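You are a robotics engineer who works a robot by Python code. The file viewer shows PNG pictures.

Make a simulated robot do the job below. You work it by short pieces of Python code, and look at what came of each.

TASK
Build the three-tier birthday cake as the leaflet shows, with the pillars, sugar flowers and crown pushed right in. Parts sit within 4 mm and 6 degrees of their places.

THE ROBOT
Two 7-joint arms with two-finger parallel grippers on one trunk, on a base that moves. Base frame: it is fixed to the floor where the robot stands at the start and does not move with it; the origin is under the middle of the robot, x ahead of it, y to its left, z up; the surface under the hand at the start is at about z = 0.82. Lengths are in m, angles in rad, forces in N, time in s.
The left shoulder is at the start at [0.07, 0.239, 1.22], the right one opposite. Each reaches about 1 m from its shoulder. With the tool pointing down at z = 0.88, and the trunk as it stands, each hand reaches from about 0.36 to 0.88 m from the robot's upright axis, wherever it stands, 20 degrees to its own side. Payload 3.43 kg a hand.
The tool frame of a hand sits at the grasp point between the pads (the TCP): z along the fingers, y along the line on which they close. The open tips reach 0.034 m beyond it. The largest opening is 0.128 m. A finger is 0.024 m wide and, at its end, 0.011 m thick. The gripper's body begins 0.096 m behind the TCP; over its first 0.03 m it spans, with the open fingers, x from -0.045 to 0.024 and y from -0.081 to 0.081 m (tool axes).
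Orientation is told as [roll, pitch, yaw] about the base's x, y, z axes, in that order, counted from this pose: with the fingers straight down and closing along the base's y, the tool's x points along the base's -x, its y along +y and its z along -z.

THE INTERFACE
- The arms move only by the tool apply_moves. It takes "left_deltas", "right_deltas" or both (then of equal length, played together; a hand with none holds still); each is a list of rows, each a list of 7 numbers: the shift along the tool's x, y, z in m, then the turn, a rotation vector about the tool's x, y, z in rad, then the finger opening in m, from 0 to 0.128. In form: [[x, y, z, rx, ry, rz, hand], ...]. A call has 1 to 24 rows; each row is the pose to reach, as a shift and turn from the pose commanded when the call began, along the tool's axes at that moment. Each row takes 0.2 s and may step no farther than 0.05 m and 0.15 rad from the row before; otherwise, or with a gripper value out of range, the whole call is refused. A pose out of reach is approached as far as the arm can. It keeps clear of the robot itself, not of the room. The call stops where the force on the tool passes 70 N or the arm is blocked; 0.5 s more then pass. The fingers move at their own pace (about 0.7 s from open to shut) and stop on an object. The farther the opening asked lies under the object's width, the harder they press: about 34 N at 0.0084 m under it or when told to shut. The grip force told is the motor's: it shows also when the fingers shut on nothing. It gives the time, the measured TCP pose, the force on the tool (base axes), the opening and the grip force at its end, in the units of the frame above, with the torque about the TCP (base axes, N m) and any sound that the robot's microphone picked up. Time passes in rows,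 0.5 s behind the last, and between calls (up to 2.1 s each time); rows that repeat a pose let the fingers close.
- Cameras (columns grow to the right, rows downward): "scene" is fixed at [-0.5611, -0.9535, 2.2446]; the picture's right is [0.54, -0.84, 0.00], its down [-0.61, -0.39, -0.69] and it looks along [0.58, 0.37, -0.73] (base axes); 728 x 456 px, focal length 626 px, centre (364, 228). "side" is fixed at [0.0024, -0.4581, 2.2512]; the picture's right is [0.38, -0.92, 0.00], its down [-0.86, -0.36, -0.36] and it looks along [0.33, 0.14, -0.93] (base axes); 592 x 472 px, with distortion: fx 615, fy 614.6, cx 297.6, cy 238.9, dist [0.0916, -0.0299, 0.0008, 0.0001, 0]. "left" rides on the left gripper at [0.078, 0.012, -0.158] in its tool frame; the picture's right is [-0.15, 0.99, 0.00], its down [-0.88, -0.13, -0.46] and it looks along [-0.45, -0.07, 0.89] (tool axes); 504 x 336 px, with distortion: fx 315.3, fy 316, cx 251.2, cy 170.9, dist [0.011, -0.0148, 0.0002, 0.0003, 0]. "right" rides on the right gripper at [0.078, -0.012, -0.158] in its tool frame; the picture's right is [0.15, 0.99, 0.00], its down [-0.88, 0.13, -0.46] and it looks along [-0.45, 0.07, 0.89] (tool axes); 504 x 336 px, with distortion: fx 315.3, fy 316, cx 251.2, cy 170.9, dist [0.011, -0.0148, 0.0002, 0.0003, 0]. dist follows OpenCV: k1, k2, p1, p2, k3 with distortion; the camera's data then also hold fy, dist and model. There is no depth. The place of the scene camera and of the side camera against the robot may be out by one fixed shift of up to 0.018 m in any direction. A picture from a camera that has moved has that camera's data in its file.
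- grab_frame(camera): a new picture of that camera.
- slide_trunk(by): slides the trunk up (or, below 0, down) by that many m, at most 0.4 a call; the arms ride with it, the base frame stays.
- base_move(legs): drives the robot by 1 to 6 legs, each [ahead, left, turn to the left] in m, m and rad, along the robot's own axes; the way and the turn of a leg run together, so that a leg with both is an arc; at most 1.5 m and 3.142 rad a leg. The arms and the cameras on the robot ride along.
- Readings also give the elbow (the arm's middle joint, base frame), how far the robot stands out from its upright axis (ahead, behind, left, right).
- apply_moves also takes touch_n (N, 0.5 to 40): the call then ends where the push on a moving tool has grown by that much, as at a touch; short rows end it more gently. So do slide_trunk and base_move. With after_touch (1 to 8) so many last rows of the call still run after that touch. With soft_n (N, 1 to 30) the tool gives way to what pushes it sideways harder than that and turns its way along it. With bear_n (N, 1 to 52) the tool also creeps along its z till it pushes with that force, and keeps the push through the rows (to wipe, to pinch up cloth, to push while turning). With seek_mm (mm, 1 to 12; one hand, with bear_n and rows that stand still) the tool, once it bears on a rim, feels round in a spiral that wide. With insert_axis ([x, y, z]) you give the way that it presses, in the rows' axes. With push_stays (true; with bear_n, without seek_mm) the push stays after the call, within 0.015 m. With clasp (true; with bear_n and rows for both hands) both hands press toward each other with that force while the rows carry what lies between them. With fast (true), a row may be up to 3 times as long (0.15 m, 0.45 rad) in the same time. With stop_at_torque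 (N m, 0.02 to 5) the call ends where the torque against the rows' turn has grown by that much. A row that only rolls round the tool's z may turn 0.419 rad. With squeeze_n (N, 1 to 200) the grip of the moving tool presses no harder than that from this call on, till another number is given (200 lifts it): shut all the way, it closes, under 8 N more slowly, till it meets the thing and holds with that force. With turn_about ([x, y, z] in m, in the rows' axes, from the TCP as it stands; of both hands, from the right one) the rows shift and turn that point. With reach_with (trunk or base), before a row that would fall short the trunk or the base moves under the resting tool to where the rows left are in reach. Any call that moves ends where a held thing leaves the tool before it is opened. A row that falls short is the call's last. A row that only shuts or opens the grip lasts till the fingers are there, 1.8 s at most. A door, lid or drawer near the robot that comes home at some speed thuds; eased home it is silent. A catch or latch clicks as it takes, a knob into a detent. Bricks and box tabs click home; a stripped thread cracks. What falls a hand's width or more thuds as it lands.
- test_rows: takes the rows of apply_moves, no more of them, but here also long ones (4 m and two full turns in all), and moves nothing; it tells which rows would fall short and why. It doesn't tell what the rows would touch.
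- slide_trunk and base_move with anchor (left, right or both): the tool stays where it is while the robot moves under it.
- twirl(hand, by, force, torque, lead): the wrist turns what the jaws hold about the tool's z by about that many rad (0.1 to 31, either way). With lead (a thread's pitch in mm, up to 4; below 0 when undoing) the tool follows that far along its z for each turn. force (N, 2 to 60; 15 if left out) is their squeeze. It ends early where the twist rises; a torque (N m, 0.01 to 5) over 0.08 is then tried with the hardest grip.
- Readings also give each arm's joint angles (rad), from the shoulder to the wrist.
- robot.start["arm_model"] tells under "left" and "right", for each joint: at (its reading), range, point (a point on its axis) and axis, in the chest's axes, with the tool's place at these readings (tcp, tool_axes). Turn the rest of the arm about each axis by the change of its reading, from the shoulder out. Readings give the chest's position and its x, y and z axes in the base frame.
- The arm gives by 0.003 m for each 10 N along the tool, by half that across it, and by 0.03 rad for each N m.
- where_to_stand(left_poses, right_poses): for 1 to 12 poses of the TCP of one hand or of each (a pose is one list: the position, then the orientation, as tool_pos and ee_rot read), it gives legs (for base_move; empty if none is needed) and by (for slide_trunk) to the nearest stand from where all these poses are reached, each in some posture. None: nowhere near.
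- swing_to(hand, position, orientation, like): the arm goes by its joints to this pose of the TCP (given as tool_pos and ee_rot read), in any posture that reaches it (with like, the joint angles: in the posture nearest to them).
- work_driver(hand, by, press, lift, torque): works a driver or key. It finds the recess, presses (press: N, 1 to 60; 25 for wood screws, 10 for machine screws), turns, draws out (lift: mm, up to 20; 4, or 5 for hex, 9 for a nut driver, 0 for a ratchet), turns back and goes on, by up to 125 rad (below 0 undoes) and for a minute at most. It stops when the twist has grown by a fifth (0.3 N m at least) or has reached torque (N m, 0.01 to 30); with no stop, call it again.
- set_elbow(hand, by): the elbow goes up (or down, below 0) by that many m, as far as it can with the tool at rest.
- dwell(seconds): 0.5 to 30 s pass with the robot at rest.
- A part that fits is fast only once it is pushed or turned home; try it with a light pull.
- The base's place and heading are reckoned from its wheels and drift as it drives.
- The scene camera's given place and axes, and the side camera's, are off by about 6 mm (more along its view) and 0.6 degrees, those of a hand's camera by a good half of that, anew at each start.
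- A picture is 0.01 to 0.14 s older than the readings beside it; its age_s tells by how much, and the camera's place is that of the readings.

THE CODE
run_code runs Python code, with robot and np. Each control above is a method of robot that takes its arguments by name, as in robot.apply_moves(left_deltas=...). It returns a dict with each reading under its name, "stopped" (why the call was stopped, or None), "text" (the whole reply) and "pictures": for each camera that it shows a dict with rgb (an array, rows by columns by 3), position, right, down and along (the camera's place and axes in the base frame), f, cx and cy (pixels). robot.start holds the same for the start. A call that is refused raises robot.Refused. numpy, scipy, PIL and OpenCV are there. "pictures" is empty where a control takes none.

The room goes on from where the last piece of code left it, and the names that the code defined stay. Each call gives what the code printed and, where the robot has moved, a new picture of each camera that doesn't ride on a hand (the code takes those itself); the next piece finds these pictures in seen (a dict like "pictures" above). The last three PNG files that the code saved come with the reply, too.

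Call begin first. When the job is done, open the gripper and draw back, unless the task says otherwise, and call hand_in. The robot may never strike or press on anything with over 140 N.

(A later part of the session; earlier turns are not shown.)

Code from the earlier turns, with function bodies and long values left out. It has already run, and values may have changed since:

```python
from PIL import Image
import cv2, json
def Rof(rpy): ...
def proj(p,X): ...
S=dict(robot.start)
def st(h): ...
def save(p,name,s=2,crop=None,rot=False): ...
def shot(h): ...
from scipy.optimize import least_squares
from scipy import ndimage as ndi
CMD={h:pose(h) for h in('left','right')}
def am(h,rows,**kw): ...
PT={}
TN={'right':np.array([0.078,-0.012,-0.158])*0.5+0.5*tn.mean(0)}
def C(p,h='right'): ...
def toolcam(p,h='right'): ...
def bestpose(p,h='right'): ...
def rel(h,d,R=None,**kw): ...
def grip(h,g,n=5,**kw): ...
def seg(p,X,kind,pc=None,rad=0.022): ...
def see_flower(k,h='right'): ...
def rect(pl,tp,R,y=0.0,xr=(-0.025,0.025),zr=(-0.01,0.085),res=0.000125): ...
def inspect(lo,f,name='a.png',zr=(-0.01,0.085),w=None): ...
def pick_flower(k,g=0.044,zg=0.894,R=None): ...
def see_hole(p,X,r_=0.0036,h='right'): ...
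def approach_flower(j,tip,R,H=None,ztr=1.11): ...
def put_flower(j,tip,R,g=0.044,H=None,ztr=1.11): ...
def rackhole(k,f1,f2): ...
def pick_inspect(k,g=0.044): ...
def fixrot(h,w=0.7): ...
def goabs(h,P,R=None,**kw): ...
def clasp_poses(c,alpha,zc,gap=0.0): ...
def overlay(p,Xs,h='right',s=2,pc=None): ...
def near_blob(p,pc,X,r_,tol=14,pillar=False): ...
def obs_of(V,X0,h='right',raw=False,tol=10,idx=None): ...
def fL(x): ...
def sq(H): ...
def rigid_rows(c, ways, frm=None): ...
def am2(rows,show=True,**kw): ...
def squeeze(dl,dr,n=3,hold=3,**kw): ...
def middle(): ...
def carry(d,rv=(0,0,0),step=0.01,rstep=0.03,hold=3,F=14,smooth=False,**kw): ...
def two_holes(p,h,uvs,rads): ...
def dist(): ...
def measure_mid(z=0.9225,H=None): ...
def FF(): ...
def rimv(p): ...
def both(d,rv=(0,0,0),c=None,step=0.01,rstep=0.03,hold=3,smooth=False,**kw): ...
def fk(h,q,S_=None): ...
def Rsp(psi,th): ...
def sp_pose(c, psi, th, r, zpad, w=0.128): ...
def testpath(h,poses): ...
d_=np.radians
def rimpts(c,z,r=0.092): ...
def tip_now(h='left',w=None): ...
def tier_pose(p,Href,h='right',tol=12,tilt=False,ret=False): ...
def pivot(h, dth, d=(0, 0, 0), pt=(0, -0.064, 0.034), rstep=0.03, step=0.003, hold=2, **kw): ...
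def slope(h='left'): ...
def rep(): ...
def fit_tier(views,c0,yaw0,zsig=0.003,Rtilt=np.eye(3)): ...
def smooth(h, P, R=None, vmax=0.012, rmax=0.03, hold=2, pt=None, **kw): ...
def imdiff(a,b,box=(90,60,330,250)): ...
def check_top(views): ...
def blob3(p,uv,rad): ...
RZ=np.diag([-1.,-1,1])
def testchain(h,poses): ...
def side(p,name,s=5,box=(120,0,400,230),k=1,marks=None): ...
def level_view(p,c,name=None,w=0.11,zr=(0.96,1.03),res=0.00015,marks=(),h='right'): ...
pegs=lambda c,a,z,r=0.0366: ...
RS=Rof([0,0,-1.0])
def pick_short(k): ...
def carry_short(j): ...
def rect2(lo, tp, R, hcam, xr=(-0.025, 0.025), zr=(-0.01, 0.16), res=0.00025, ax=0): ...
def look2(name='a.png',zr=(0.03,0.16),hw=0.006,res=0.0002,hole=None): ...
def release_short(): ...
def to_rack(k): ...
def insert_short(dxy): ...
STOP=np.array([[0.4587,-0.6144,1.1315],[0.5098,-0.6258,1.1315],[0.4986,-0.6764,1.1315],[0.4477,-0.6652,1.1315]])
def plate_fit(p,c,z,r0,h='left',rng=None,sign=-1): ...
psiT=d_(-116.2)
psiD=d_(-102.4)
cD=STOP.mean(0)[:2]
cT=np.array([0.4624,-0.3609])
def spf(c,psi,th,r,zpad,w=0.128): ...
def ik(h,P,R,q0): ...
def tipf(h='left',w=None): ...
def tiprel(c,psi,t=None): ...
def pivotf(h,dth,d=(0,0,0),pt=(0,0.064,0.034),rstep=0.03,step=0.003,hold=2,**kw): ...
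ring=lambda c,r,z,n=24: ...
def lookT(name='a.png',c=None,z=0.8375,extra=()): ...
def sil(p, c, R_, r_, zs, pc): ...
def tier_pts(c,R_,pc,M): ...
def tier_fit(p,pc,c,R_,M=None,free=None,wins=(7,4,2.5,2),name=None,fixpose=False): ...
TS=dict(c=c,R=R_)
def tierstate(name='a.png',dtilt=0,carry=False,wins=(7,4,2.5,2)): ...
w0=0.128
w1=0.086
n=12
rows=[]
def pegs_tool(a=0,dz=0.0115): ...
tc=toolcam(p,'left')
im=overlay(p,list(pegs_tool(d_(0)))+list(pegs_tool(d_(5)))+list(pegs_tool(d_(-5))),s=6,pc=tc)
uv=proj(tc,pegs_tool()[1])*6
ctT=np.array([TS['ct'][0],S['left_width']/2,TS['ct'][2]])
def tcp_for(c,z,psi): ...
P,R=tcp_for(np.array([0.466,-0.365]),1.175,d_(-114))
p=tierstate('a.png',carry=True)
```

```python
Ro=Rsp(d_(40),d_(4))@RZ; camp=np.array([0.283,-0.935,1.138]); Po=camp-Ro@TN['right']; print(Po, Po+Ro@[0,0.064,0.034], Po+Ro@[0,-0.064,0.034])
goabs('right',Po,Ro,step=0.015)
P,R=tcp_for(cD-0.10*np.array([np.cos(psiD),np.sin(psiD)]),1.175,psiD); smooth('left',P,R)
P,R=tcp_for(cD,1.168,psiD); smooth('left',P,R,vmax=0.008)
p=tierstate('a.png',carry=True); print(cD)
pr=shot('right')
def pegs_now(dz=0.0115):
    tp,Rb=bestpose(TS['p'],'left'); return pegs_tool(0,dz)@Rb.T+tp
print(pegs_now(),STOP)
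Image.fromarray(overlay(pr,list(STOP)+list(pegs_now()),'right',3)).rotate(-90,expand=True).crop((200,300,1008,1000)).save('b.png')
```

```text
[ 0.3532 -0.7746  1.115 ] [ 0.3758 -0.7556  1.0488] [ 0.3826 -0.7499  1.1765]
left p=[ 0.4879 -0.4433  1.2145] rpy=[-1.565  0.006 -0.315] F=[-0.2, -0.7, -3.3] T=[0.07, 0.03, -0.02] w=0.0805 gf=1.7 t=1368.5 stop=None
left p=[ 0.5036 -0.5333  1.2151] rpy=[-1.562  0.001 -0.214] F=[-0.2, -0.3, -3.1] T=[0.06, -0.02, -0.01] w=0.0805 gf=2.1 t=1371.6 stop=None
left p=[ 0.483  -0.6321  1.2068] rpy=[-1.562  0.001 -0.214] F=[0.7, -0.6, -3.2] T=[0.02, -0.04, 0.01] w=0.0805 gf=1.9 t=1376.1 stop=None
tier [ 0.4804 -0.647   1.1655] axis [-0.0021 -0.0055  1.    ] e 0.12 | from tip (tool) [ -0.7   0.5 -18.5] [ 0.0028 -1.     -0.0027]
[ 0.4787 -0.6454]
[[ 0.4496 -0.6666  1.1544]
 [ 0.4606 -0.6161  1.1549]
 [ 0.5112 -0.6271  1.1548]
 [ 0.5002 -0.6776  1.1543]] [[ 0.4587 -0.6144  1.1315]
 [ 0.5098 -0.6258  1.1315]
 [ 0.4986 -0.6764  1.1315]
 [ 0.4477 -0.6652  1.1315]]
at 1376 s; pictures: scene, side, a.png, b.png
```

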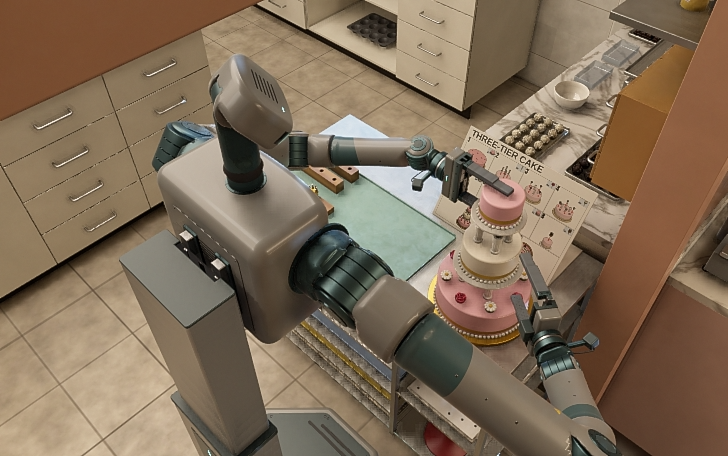

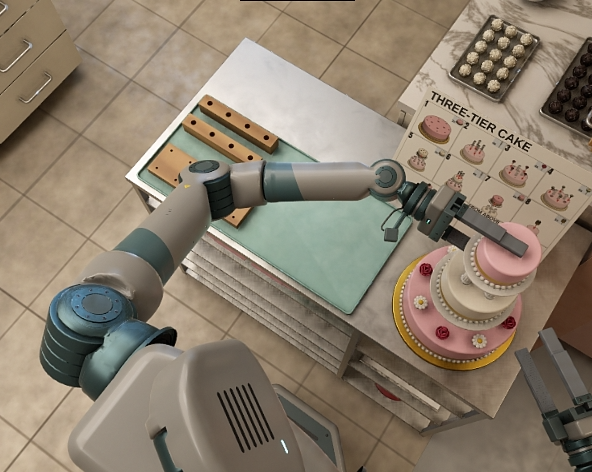

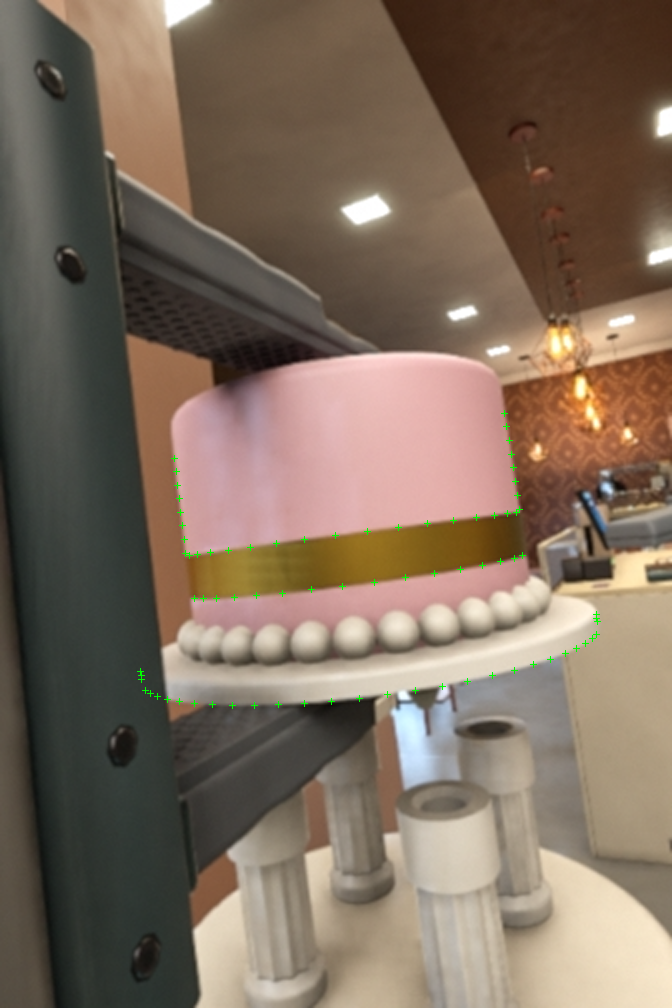

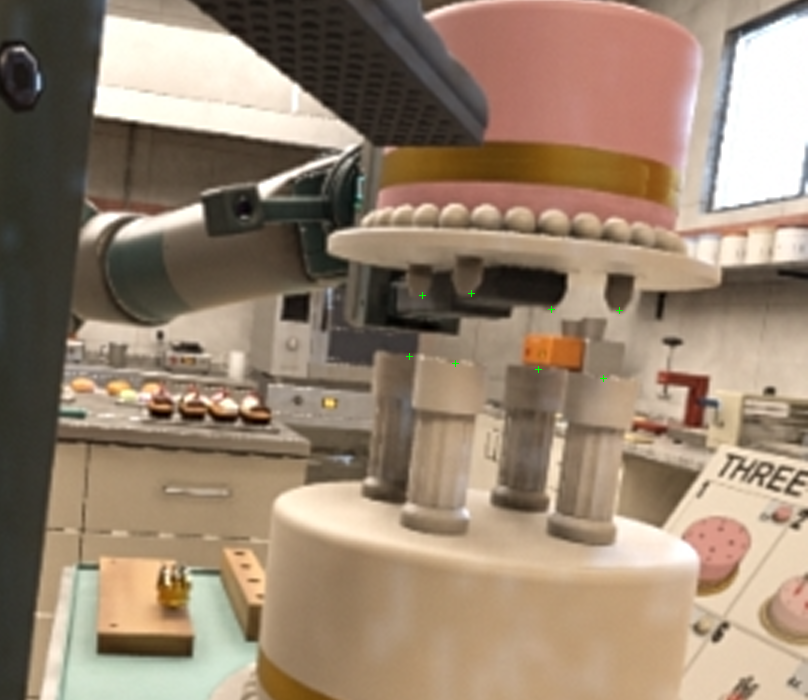

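```python
smooth('left',CMD['left'][0]+[-0.0015,0.0014,-0.010],vmax=0.003)
def both(name='b.png'):
    p=tierstate(None,carry=True); pr=shot('right'); PG=pegs_now(); print('peg-socket mm',np.round((PG.mean(0)-STOP.mean(0))*1000,1))
    a=level_view(pr,cD,None,w=0.06,zr=(1.10,1.165),res=0.000125,marks=list(STOP),h='right')
    b=level_view(p,cD,None,w=0.06,zr=(1.10,1.165),res=0.000125,marks=list(STOP),h='left')
    Image.fromarray(np.vstack([a,b])).save(name); return p,pr
p,pr=both()
```

```text
left p=[ 0.4802 -0.6306  1.1962] rpy=[-1.562  0.001 -0.214] F=[-0.8, -0.2, -4.0] T=[0.02, 0.02, -0.01] w=0.0805 gf=2.2 t=1377.8 stop=None
tier [ 0.4787 -0.6449  1.1559] axis [-0.0022 -0.0054  1.    ] e 0.12 | from tip (tool) [ -0.7   0.6 -18.5] [ 0.0025 -1.     -0.0021]
peg-socket mm [-0.   0.6 13.4]
Traceback (most recent call last):
  File "code125", line 8, in <module>
    p,pr=both()
         ~~~~^^
  File "code125", line 5, in both
    a=level_view(pr,cD,None,w=0.06,zr=(1.10,1.165),res=0.000125,marks=list(STOP),h='right')
  File "code85", line 5, in level_view
    pc=C(p,h); n=np.r_[(c-pc['position'])[:2],0]; n/=np.linalg.norm(n); t=np.array([n[1],-n[0],0])
                        ~^~~~~~~~~~~~~~~
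ValueError: operands could not be broadcast together with shapes (2,) (3,)
at 1378 s; pictures: scene, side
```

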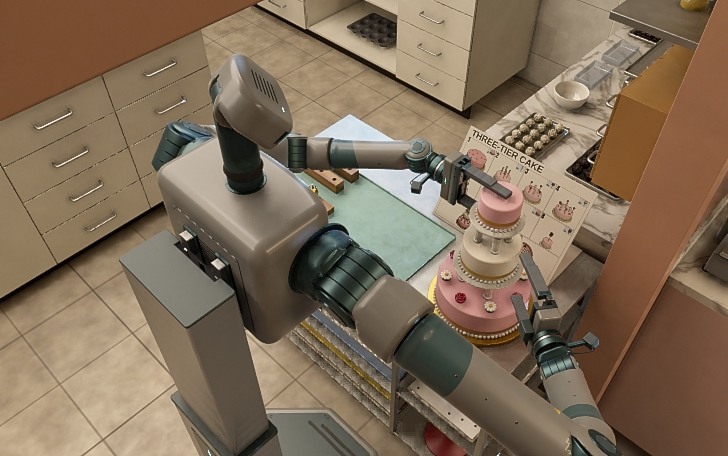

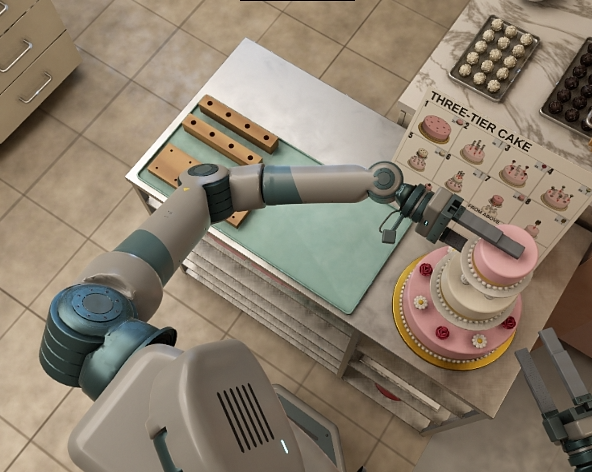

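```python
cD3=STOP.mean(0)
def both(name='b.png'):
    p=tierstate(None,carry=True); pr=shot('right'); PG=pegs_now(); print('peg-socket mm',np.round((PG.mean(0)-STOP.mean(0))*1000,1))
    a=level_view(pr,cD3,None,w=0.06,zr=(1.10,1.165),res=0.000125,marks=list(STOP),h='right')
    b=level_view(p,cD3,None,w=0.06,zr=(1.10,1.165),res=0.000125,marks=list(STOP),h='left')
    Image.fromarray(np.vstack([a,b])).save(name); return p,pr
p,pr=both()
```

```text
tier [ 0.4786 -0.6448  1.1558] axis [-0.0018 -0.0062  1.    ] e 0.12 | from tip (tool) [ -0.6   0.6 -18.6] [ 0.002  -1.     -0.0015]
peg-socket mm [-0.1  0.7 13.4]
at 1378 s; pictures: b.png
```

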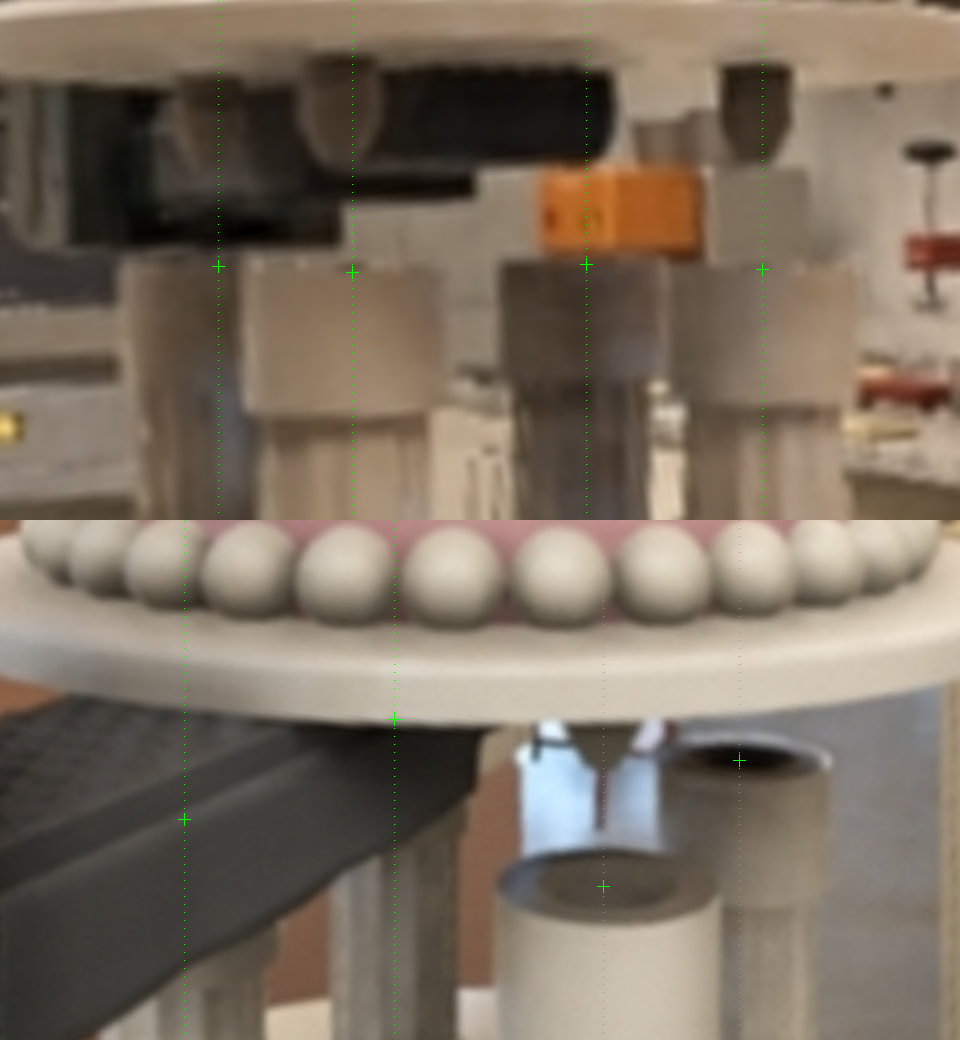

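```python
smooth('left',CMD['left'][0]+[-0.0004,-0.0013,-0.005],vmax=0.002)
print(robot.dwell(seconds=0.8)['left_ft_force'])
smooth('left',CMD['left'][0]+[0,0,-0.006],vmax=0.002)
print(robot.dwell(seconds=0.8)['left_ft_force'])
p,pr=both()
```

```text
left p=[ 0.4809 -0.6316  1.1912] rpy=[-1.562  0.001 -0.214] F=[0.4, -0.3, -2.7] T=[0.01, -0.02, 0.04] w=0.0805 gf=1.8 t=1379.3 stop=None
[0.1, 0.3, -3.6]
left p=[ 0.4817 -0.6321  1.1848] rpy=[-1.562  0.001 -0.214] F=[-0.5, 0.1, -3.7] T=[0.03, 0.03, -0.01] w=0.0805 gf=1.8 t=1381.6 stop=None
[-0.3, 0.0, -3.4]
tier [ 0.48   -0.647   1.1448] axis [-0.0021 -0.0065  1.    ] e 0.11 | from tip (tool) [ -0.7   0.6 -18.6] [ 0.0025 -1.     -0.0016]
peg-socket mm [ 1.3 -1.4  2.4]
at 1382 s; pictures: scene, side, b.png
```

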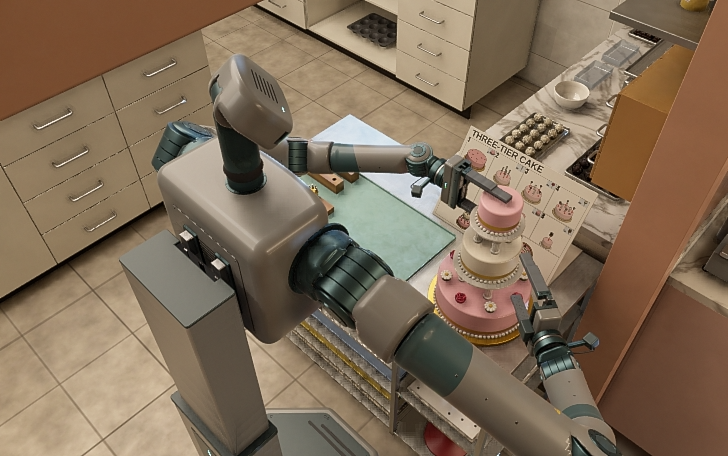

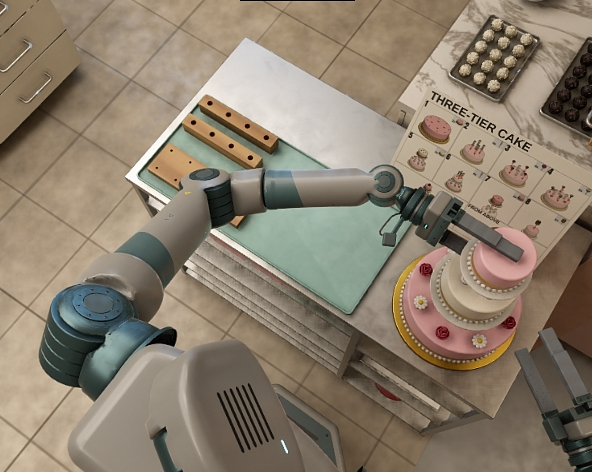

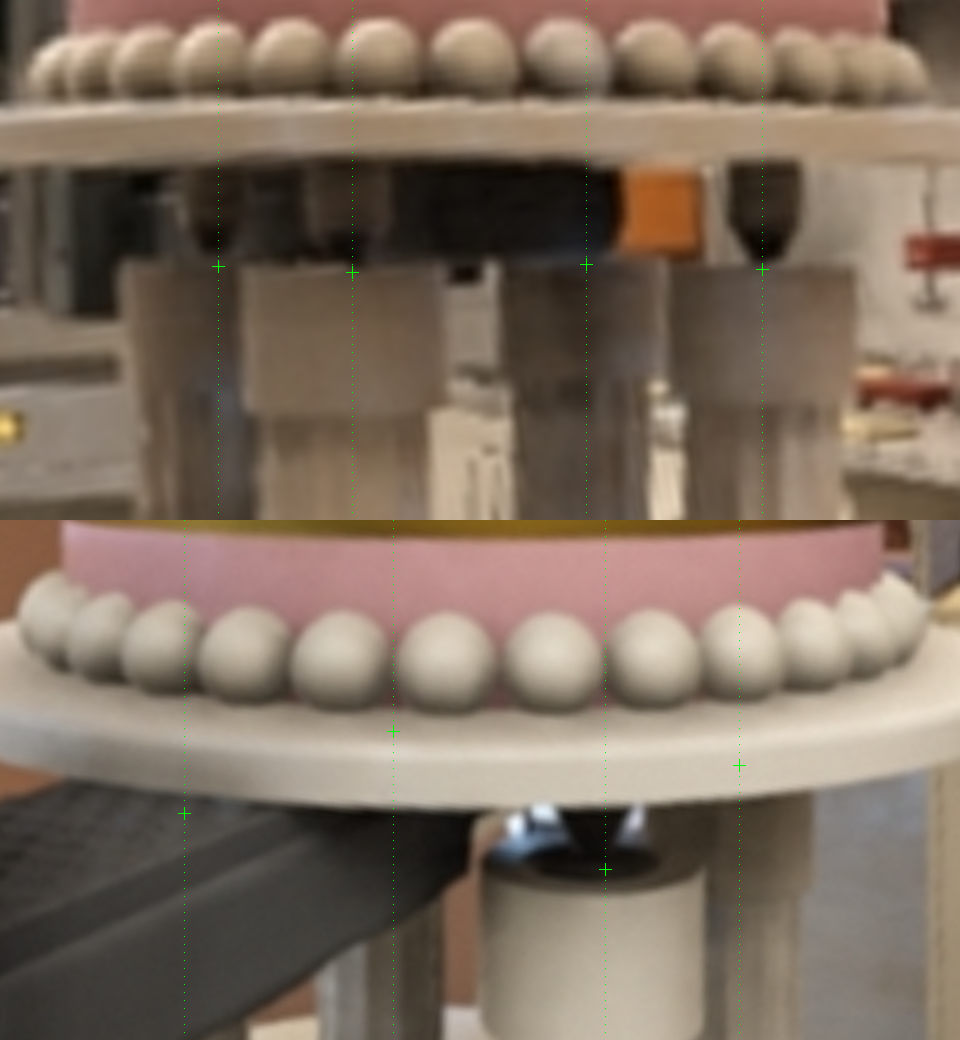

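```python
for i in range(5):
    r=rel('left',[0,0,-0.003],step=0.001,hold=2)
    F=robot.dwell(seconds=0.8)['left_ft_force']; print(i,tipf()[2].round(4),F,S['left_finger_force'])
    if F[2]>1.2 or np.hypot(F[0],F[1])>2.5: break
p,pr=both()
```

```text
0 1.1408 [0.6, 0.6, -3.7] 1.6
1 1.139 [0.3, -0.6, -2.8] 1.7
2 1.1362 [0.8, 0.0, -3.2] 1.9
3 1.1331 [0.9, 0.3, -3.1] 1.7
4 1.1315 [-0.2, -0.1, 0.2] 0.0
tier [ 0.4785 -0.6455  1.1327] axis [-0.0024  0.0029  1.    ] e 0.14 | from tip (tool) [ -1.4  -0.6 -17. ] [ 0.0041 -1.     -0.0086]
peg-socket mm [ -0.2   0.1 -10.9]
at 1393 s; pictures: scene, side, b.png
```

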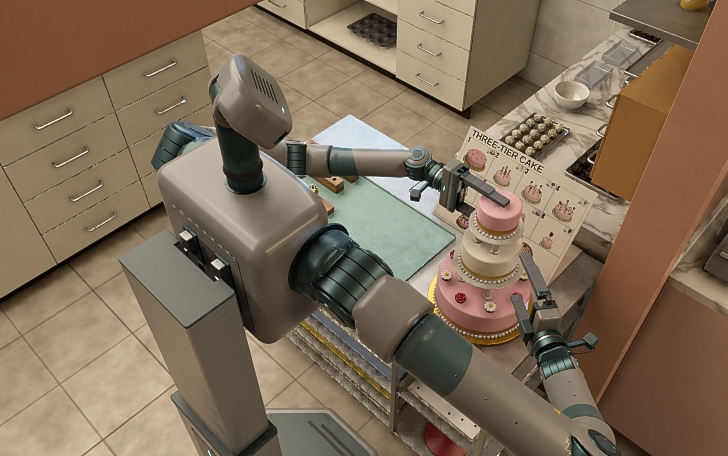

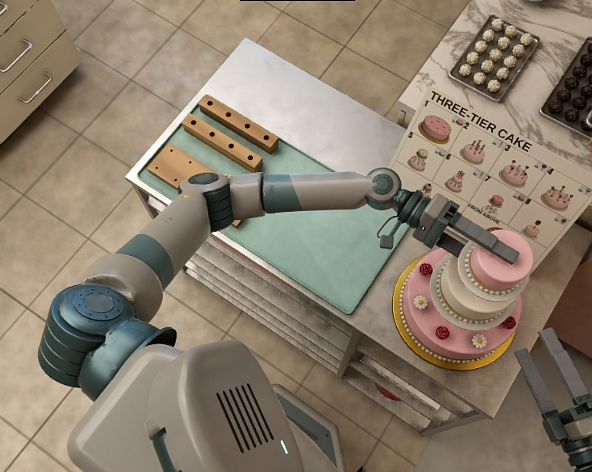

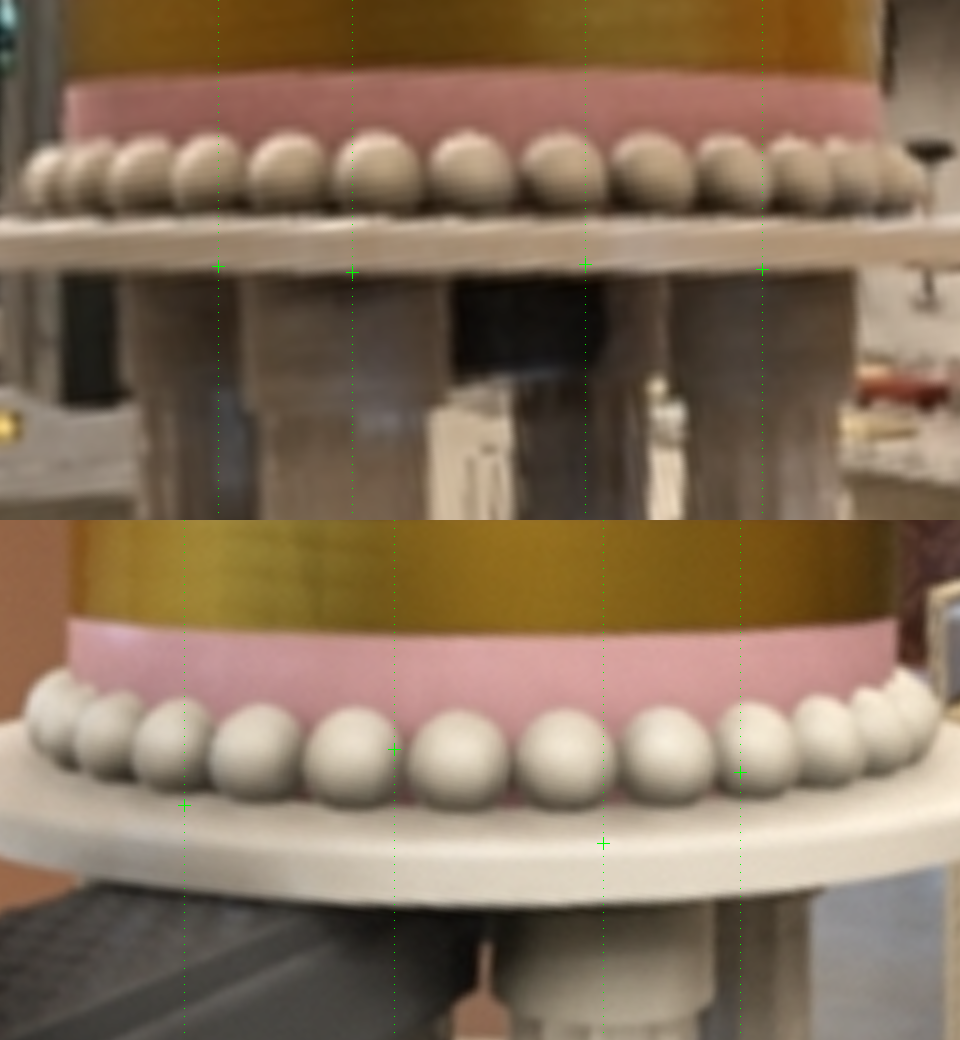

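```python
r=am('left',[[0,0,0,0,0,0,w] for w in (0.084,0.088,0.092,0.096,0.096,0.096)]); print(st('left')[:170])
r=am('left',[[0,0,-0.003*i,0,0,0,0.096] for i in range(1,21)]+[[0,0,-0.06,0,0,0,0.096]],touch_n=4); print(st('left')[:170])
if not r['stopped']:
    r=am('left',[[0,0,-0.006*i,0,0,0,0.096] for i in range(1,13)]+[[0,0,-0.072,0,0,0,0.096]]*2,touch_n=4); print(st('left')[:170])
p=tierstate('a.png'); pr=shot('right')
a=level_view(pr,cD3,None,w=0.11,zr=(1.06,1.22),res=0.00025,h='right'); b=level_view(p,cD3,None,w=0.11,zr=(1.06,1.22),res=0.00025,h='left')
Image.fromarray(np.vstack([a,b])).save('b.png')
```

```text
left p=[ 0.4798 -0.6309  1.1714] rpy=[-1.564 -0.001 -0.214] F=[0.0, -0.4, 0.3] T=[0.01, 0.01, -0.02] w=0.0961 gf=0.0 t=1394.2 stop=None
left p=[ 0.4927 -0.5733  1.1722] rpy=[-1.564 -0.001 -0.214] F=[0.5, -0.2, 0.3] T=[-0.02, -0.03, 0.02] w=0.0961 gf=0.0 t=1398.6 stop=None
left p=[ 0.507  -0.5019  1.172 ] rpy=[-1.564 -0.001 -0.214] F=[-0.8, 0.0, 0.3] T=[0.03, -0.01, 0.02] w=0.0961 gf=0.1 t=1402.0 stop=None
tier [ 0.4785 -0.6448  1.1321] axis [-0.0026  0.0001  1.    ] e 0.10 | from tip (tool) [ -2.1  -9.8 112.5] [ 0.003  -1.     -0.0057]
at 1402 s; pictures: scene, side, a.png, b.png
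```

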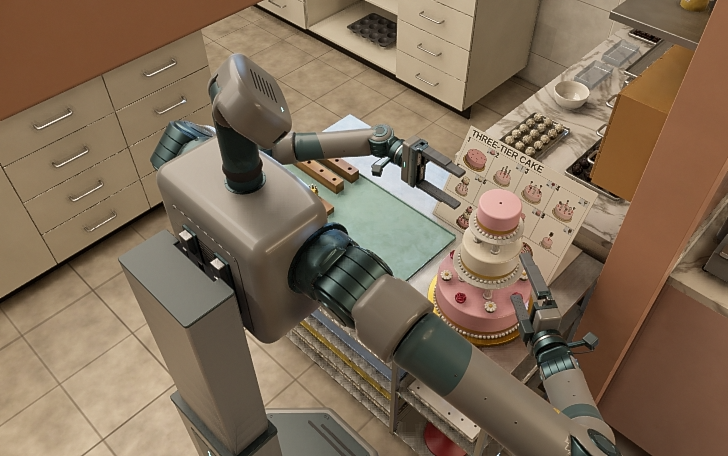

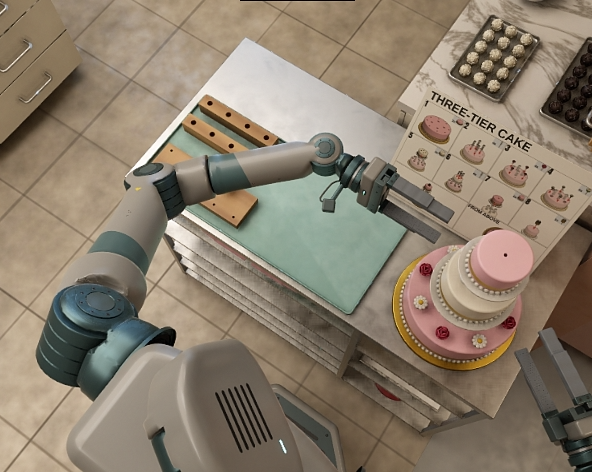

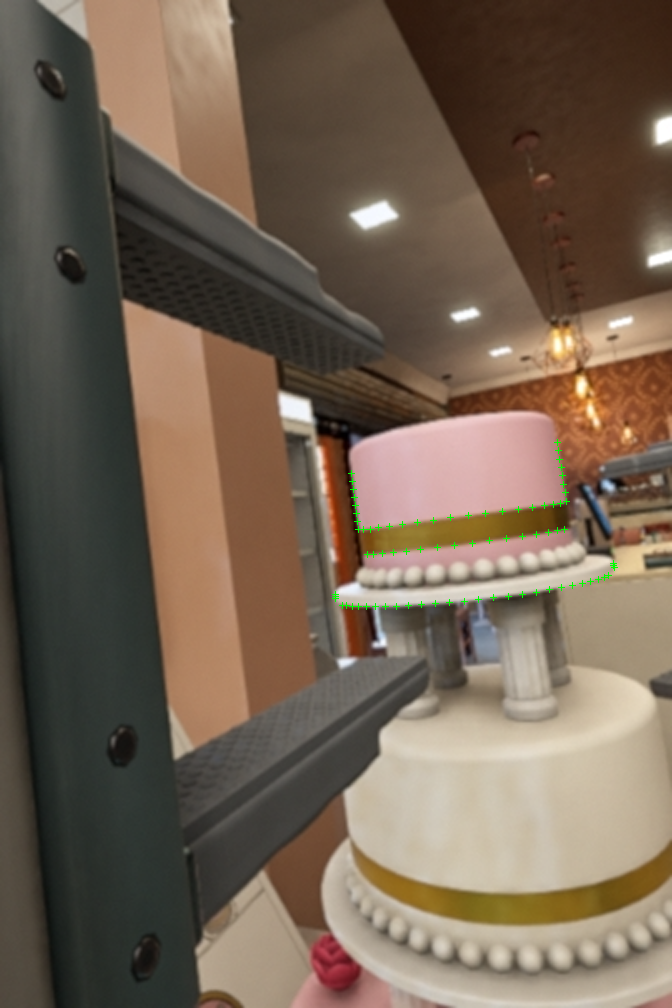

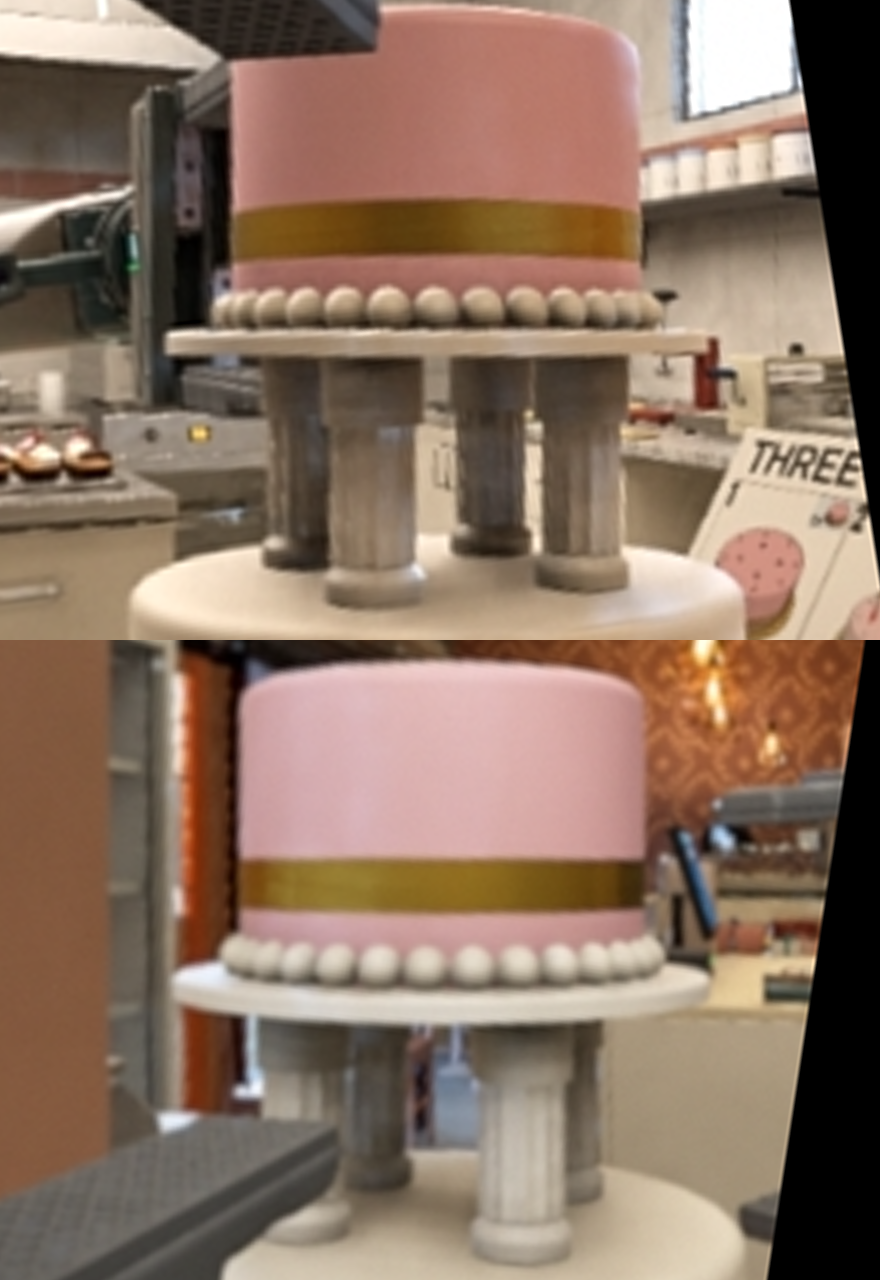

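```python
goabs('left',np.array([0.52,-0.40,1.17]),step=0.02)
goabs('left',np.array([0.53,-0.28,1.13]),Rsp(psiD,d_(45))@RZ,step=0.03)
goabs('left',np.array([0.54,-0.12,1.06]),Rof([0,0,-0.6]),step=0.03)
print(testchain('left',[(np.array(P),RS) for P in [(0.547,-0.026,1.0),(0.547,-0.026,0.89),(0.547,-0.026,1.1),(0.52,-0.42,1.33),(0.4787,-0.645,1.33),(0.4787,-0.645,1.24)]]))
goabs('left',np.r_[PT['cr'][:2],0.98],RS,g=0.07,step=0.03)
c1=shot('left')
goabs('left',np.r_[PT['cr'][:2]+[0.042,-0.066],0.96],RS,step=0.03)
c2=shot('left')
goabs('left',np.r_[PT['cr'][:2],0.945],RS,step=0.03)
c3=shot('left')
def cropat(p,X,h='left',w=60,s=4):
    uv=proj(C(p,h),X); im=overlay(p,[X],h,s); x,y=int(uv[0]*s),int(uv[1]*s); im=cv2.copyMakeBorder(im,w*s,w*s,w*s,w*s,cv2.BORDER_CONSTANT); return im[y:y+2*w*s,x:x+2*w*s]
Image.fromarray(np.hstack([cropat(p,PT['cr']) for p in (c1,c2,c3)])).save('a.png')
```

```text
every row is in reach
at 1416 s; pictures: scene, side, a.png
```

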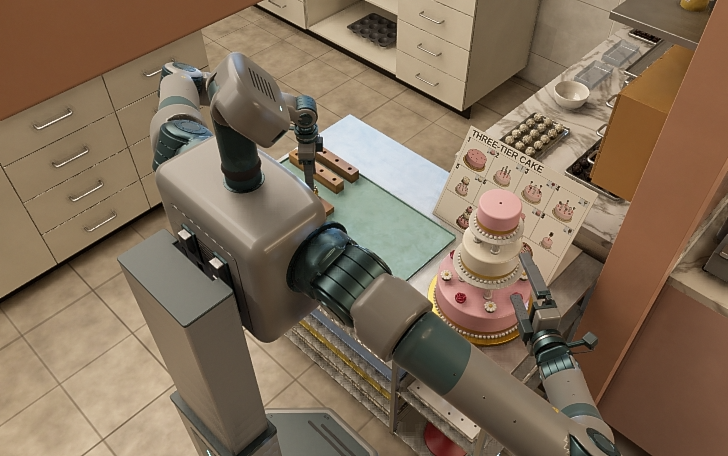

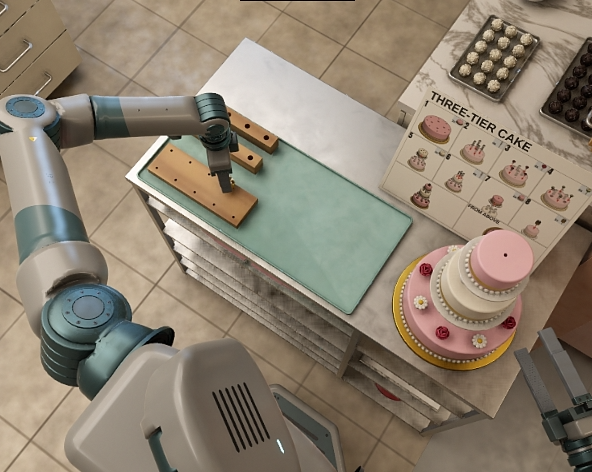

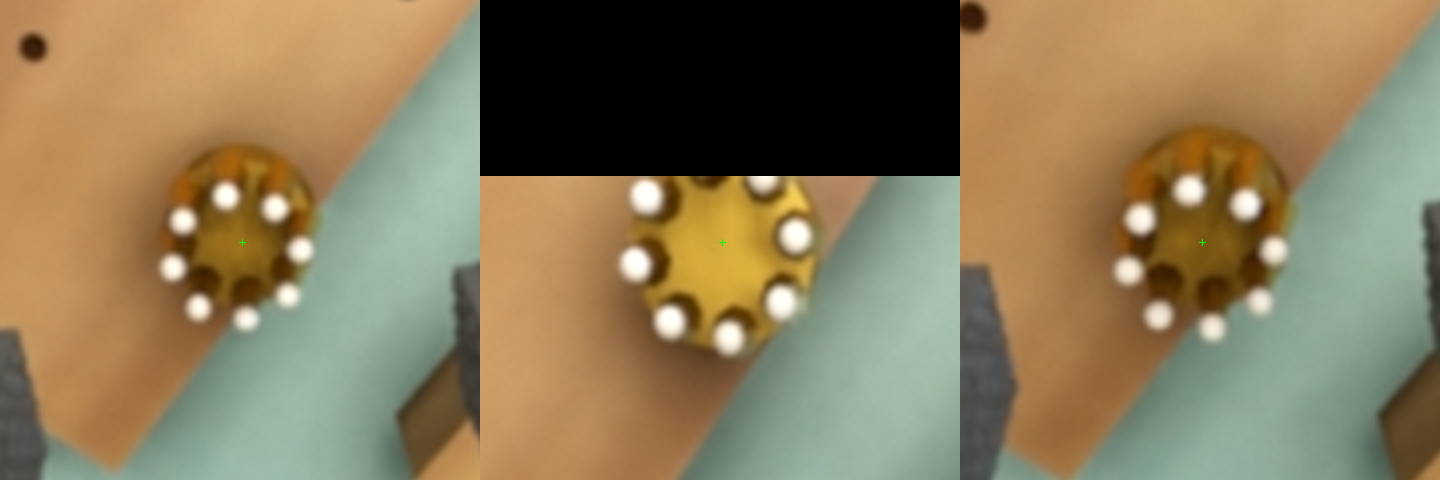

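```python
def pearls(p,pc,c,rad=0.024):
    g=p['rgb'][...,2].astype(np.float32); s=315/((c-pc['position'])@pc['along']); uv0=proj(pc,c)
    d=cv2.GaussianBlur(g,(0,0),0.0012*s)-cv2.GaussianBlur(g,(0,0),0.003*s)
    mx=(d==ndi.maximum_filter(d,size=int(0.005*s)|1))&(d>14); out=[]
    for y,x in zip(*np.nonzero(mx)):
        if np.hypot(x-uv0[0],y-uv0[1])<rad*s and 4<y<331:
            k=int(np.ceil(0.0025*s)); w=np.clip(d[y-k:y+k+1,x-k:x+k+1]-0.4*d[y,x],0,None); yy,xx=np.mgrid[y-k:y+k+1,x-k:x+k+1]
            out.append(((xx*w).sum()/w.sum(),(yy*w).sum()/w.sum(),d[y,x]))
    out.sort(key=lambda t:-t[2]); return np.array(out)[:8,:2]
def crown_fit(views,c,a=None,r=0.0132,freer=False):
    # views: (p,pc); level ring of 8 pearls
    U=[pearls(p,pc,c) for p,pc in views]; best=None
    for a0 in (np.radians([0,11,22,33]) if a is None else [a]):
        def f(x):
            rr=x[4] if freer else r; k=np.arange(8)*np.pi/4+x[3]; X=np.c_[x[0]+rr*np.cos(k),x[1]+rr*np.sin(k),np.full(8,x[2])]; o=[]
            for (p,pc),u in zip(views,U):
                q=proj(pc,X); D=u[:,None]-q[None]; j=np.linalg.norm(D,axis=2).argmin(1); o+=list(D[np.arange(len(u)),j].ravel())
            return np.r_[o,x[4]-r]
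        s=least_squares(f,np.r_[c,a0,r],x_scale=[.001,.001,.001,.05,.001],loss='soft_l1',f_scale=0.7)
        if best is None or s.cost<best.cost: best=s
    return best.x,np.std(best.fun),[len(u) for u in U]
vs=[(p,C(p,'left')) for p in (c1,c2,c3)]
x,e,n=crown_fit(vs,np.r_[PT['cr'][:2],0.889],freer=True); print(x,np.degrees(x[3])%45,e,n)
for v in vs: print(crown_fit([v],x[:3],x[3],r=x[4]))
CRP=x.copy()
ims=[]
for p,pc in vs:
    uv=proj(pc,PT['cr']); s=6; w=45
    im=overlay(p,ring(x,0.0165,0.856,16)+ring(x,0.0165,0.872,16)+[x[:3]],s=s,pc=pc); X_,Y_=int(uv[0]*s),int(uv[1]*s); im=cv2.copyMakeBorder(im,w*s,w*s,w*s,w*s,cv2.BORDER_CONSTANT); ims.append(im[Y_:Y_+2*w*s,X_:X_+2*w*s])
Image.fromarray(np.hstack(ims)).save('a.png')
```

```text
[ 0.5466 -0.0272  0.8892  0.5779  0.0135] 33.11280082607131 0.4213429244440456 [8, 6, 8]
(array([ 0.5464, -0.0277,  0.8886,  0.5784,  0.0135]), np.float64(0.11527501143598637), [8])
(array([ 0.5465, -0.0273,  0.889 ,  0.5864,  0.0135]), np.float64(0.10553167697246321), [6])
(array([ 0.547 , -0.0268,  0.8896,  0.573 ,  0.0135]), np.float64(0.0674690276397826), [8])
at 1416 s; pictures: a.png
```

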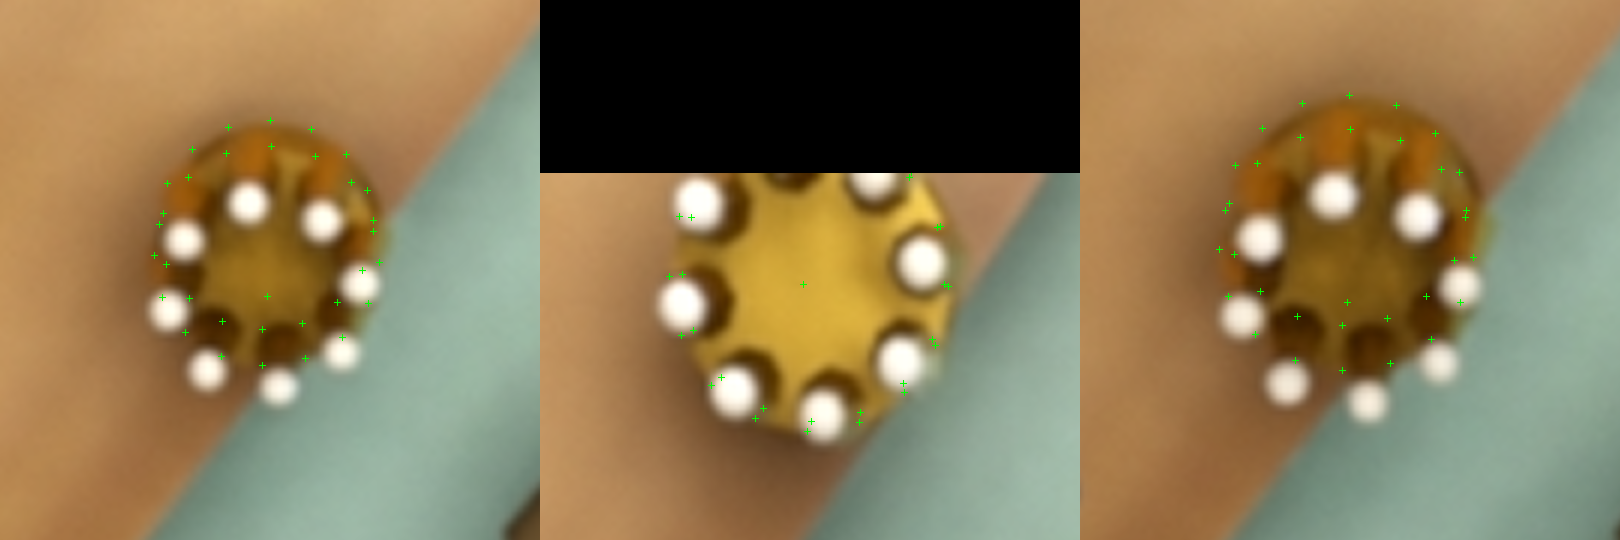

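```python
h='left'; yv=RS[:,1]; xv=RS[:,0]
tp,_=bestpose(c3,h); cc=np.array([0.547,-0.0268,0])+0.0009*yv
rel(h,np.r_[(cc-tp)[:2],0.8945-tp[2]],g=0.056,step=0.008,touch_n=4); print(st(h)[:150])
p=shot(h); tc=toolcam(p,h); pc=C(p,h); x,e,n=crown_fit([(p,pc)],CRP[:3],CRP[3],r=0.0135); tp,Rb=bestpose(p,h); print(x,e,n,'in tool',Rb.T@(x[:3]-tp),tp)
save(p,'a.png',4,crop=(180,80,330,230))
```

```text
left p=[ 0.5467 -0.0266  0.8948] rpy=[ 0.004  0.001 -0.999] F=[-0.1, 0.6, 0.1] T=[0.02, 0.02, 0.04] w=0.0563 gf=0.0 t=1418.9 stop=None
[ 0.5461 -0.027   0.8881  0.5723  0.0135] 0.25883461889137993 [8] in tool [0.0006 0.0001 0.0071] [ 0.5463 -0.0275  0.8952]
at 1419 s; pictures: scene, side, a.png
```

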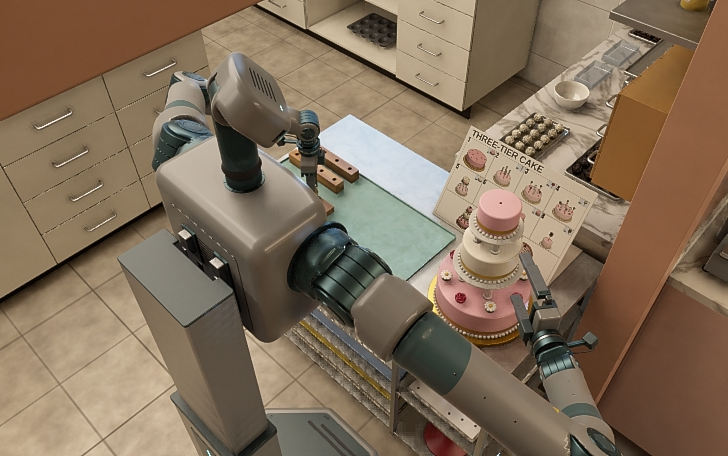

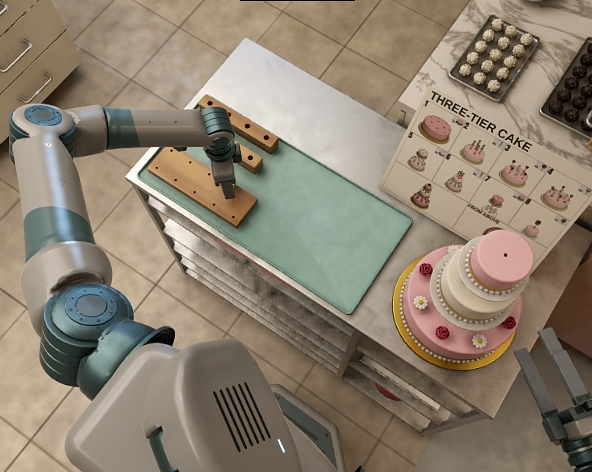

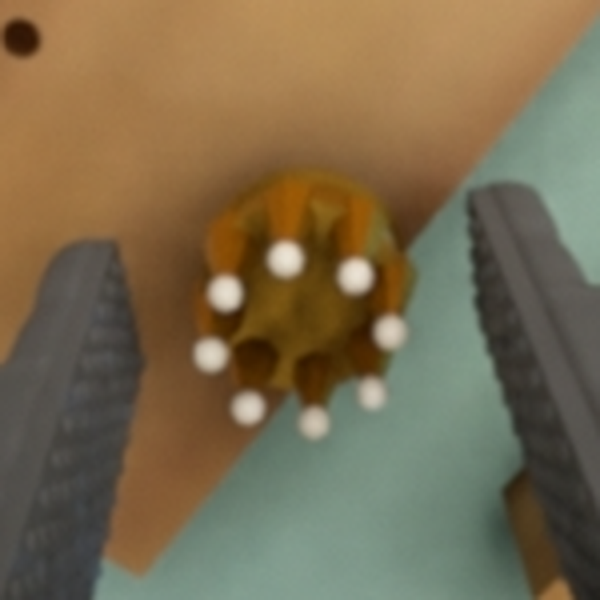

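```python
rel(h,0.0008*yv+0.0004*xv+[0,0,-0.001],step=0.002)
grip(h,0.0,n=8,squeeze_n=15); print(st(h)[:170]); assert 0.028<S['left_width']<0.038
g1=shot(h)
r=rel(h,[0,0,0.04],step=0.005,hold=0); print(st(h)[:170]); rel(h,[0,0,0.07],step=0.02)
g2=shot(h); print(st(h)[:170])
Image.fromarray(np.hstack([cv2.resize(p['rgb'][60:230,170:340],None,fx=4,fy=4,interpolation=cv2.INTER_CUBIC) for p in (g1,g2)])).save('a.png')
Ro=Rsp(d_(42),d_(6))@RZ; camp=np.array([0.297,-0.915,1.262]); Po=camp-Ro@TN['right']; print(Po, Po+Ro@[0,0.064,0.034], Po+Ro@[0,-0.064,0.034])
print(testchain('right',[(Po,Ro)]))
```

```text
left p=[ 0.5482 -0.0272  0.8935] rpy=[ 0.004  0.001 -0.999] F=[1.6, 1.1, 0.2] T=[0.02, -0.05, 0.02] w=0.0322 gf=12.6 t=1422.6 stop=None
left p=[ 0.5467 -0.0277  0.9335] rpy=[ 0.002  0.003 -0.999] F=[-0.1, -0.2, -0.1] T=[-0.02, 0.01, -0.03] w=0.0322 gf=12.4 t=1425.0 stop=None
left p=[ 0.5461 -0.0281  1.0024] rpy=[ 0.002  0.001 -0.999] F=[0.5, 0.4, -0.6] T=[-0.01, -0.03, 0.01] w=0.0322 gf=12.1 t=1426.3 stop=None
[ 0.3609 -0.7528  1.2335] [ 0.3811 -0.7347  1.1663] [ 0.391  -0.7257  1.2936]
every row is in reach
at 1426 s; pictures: scene, side, a.png
```

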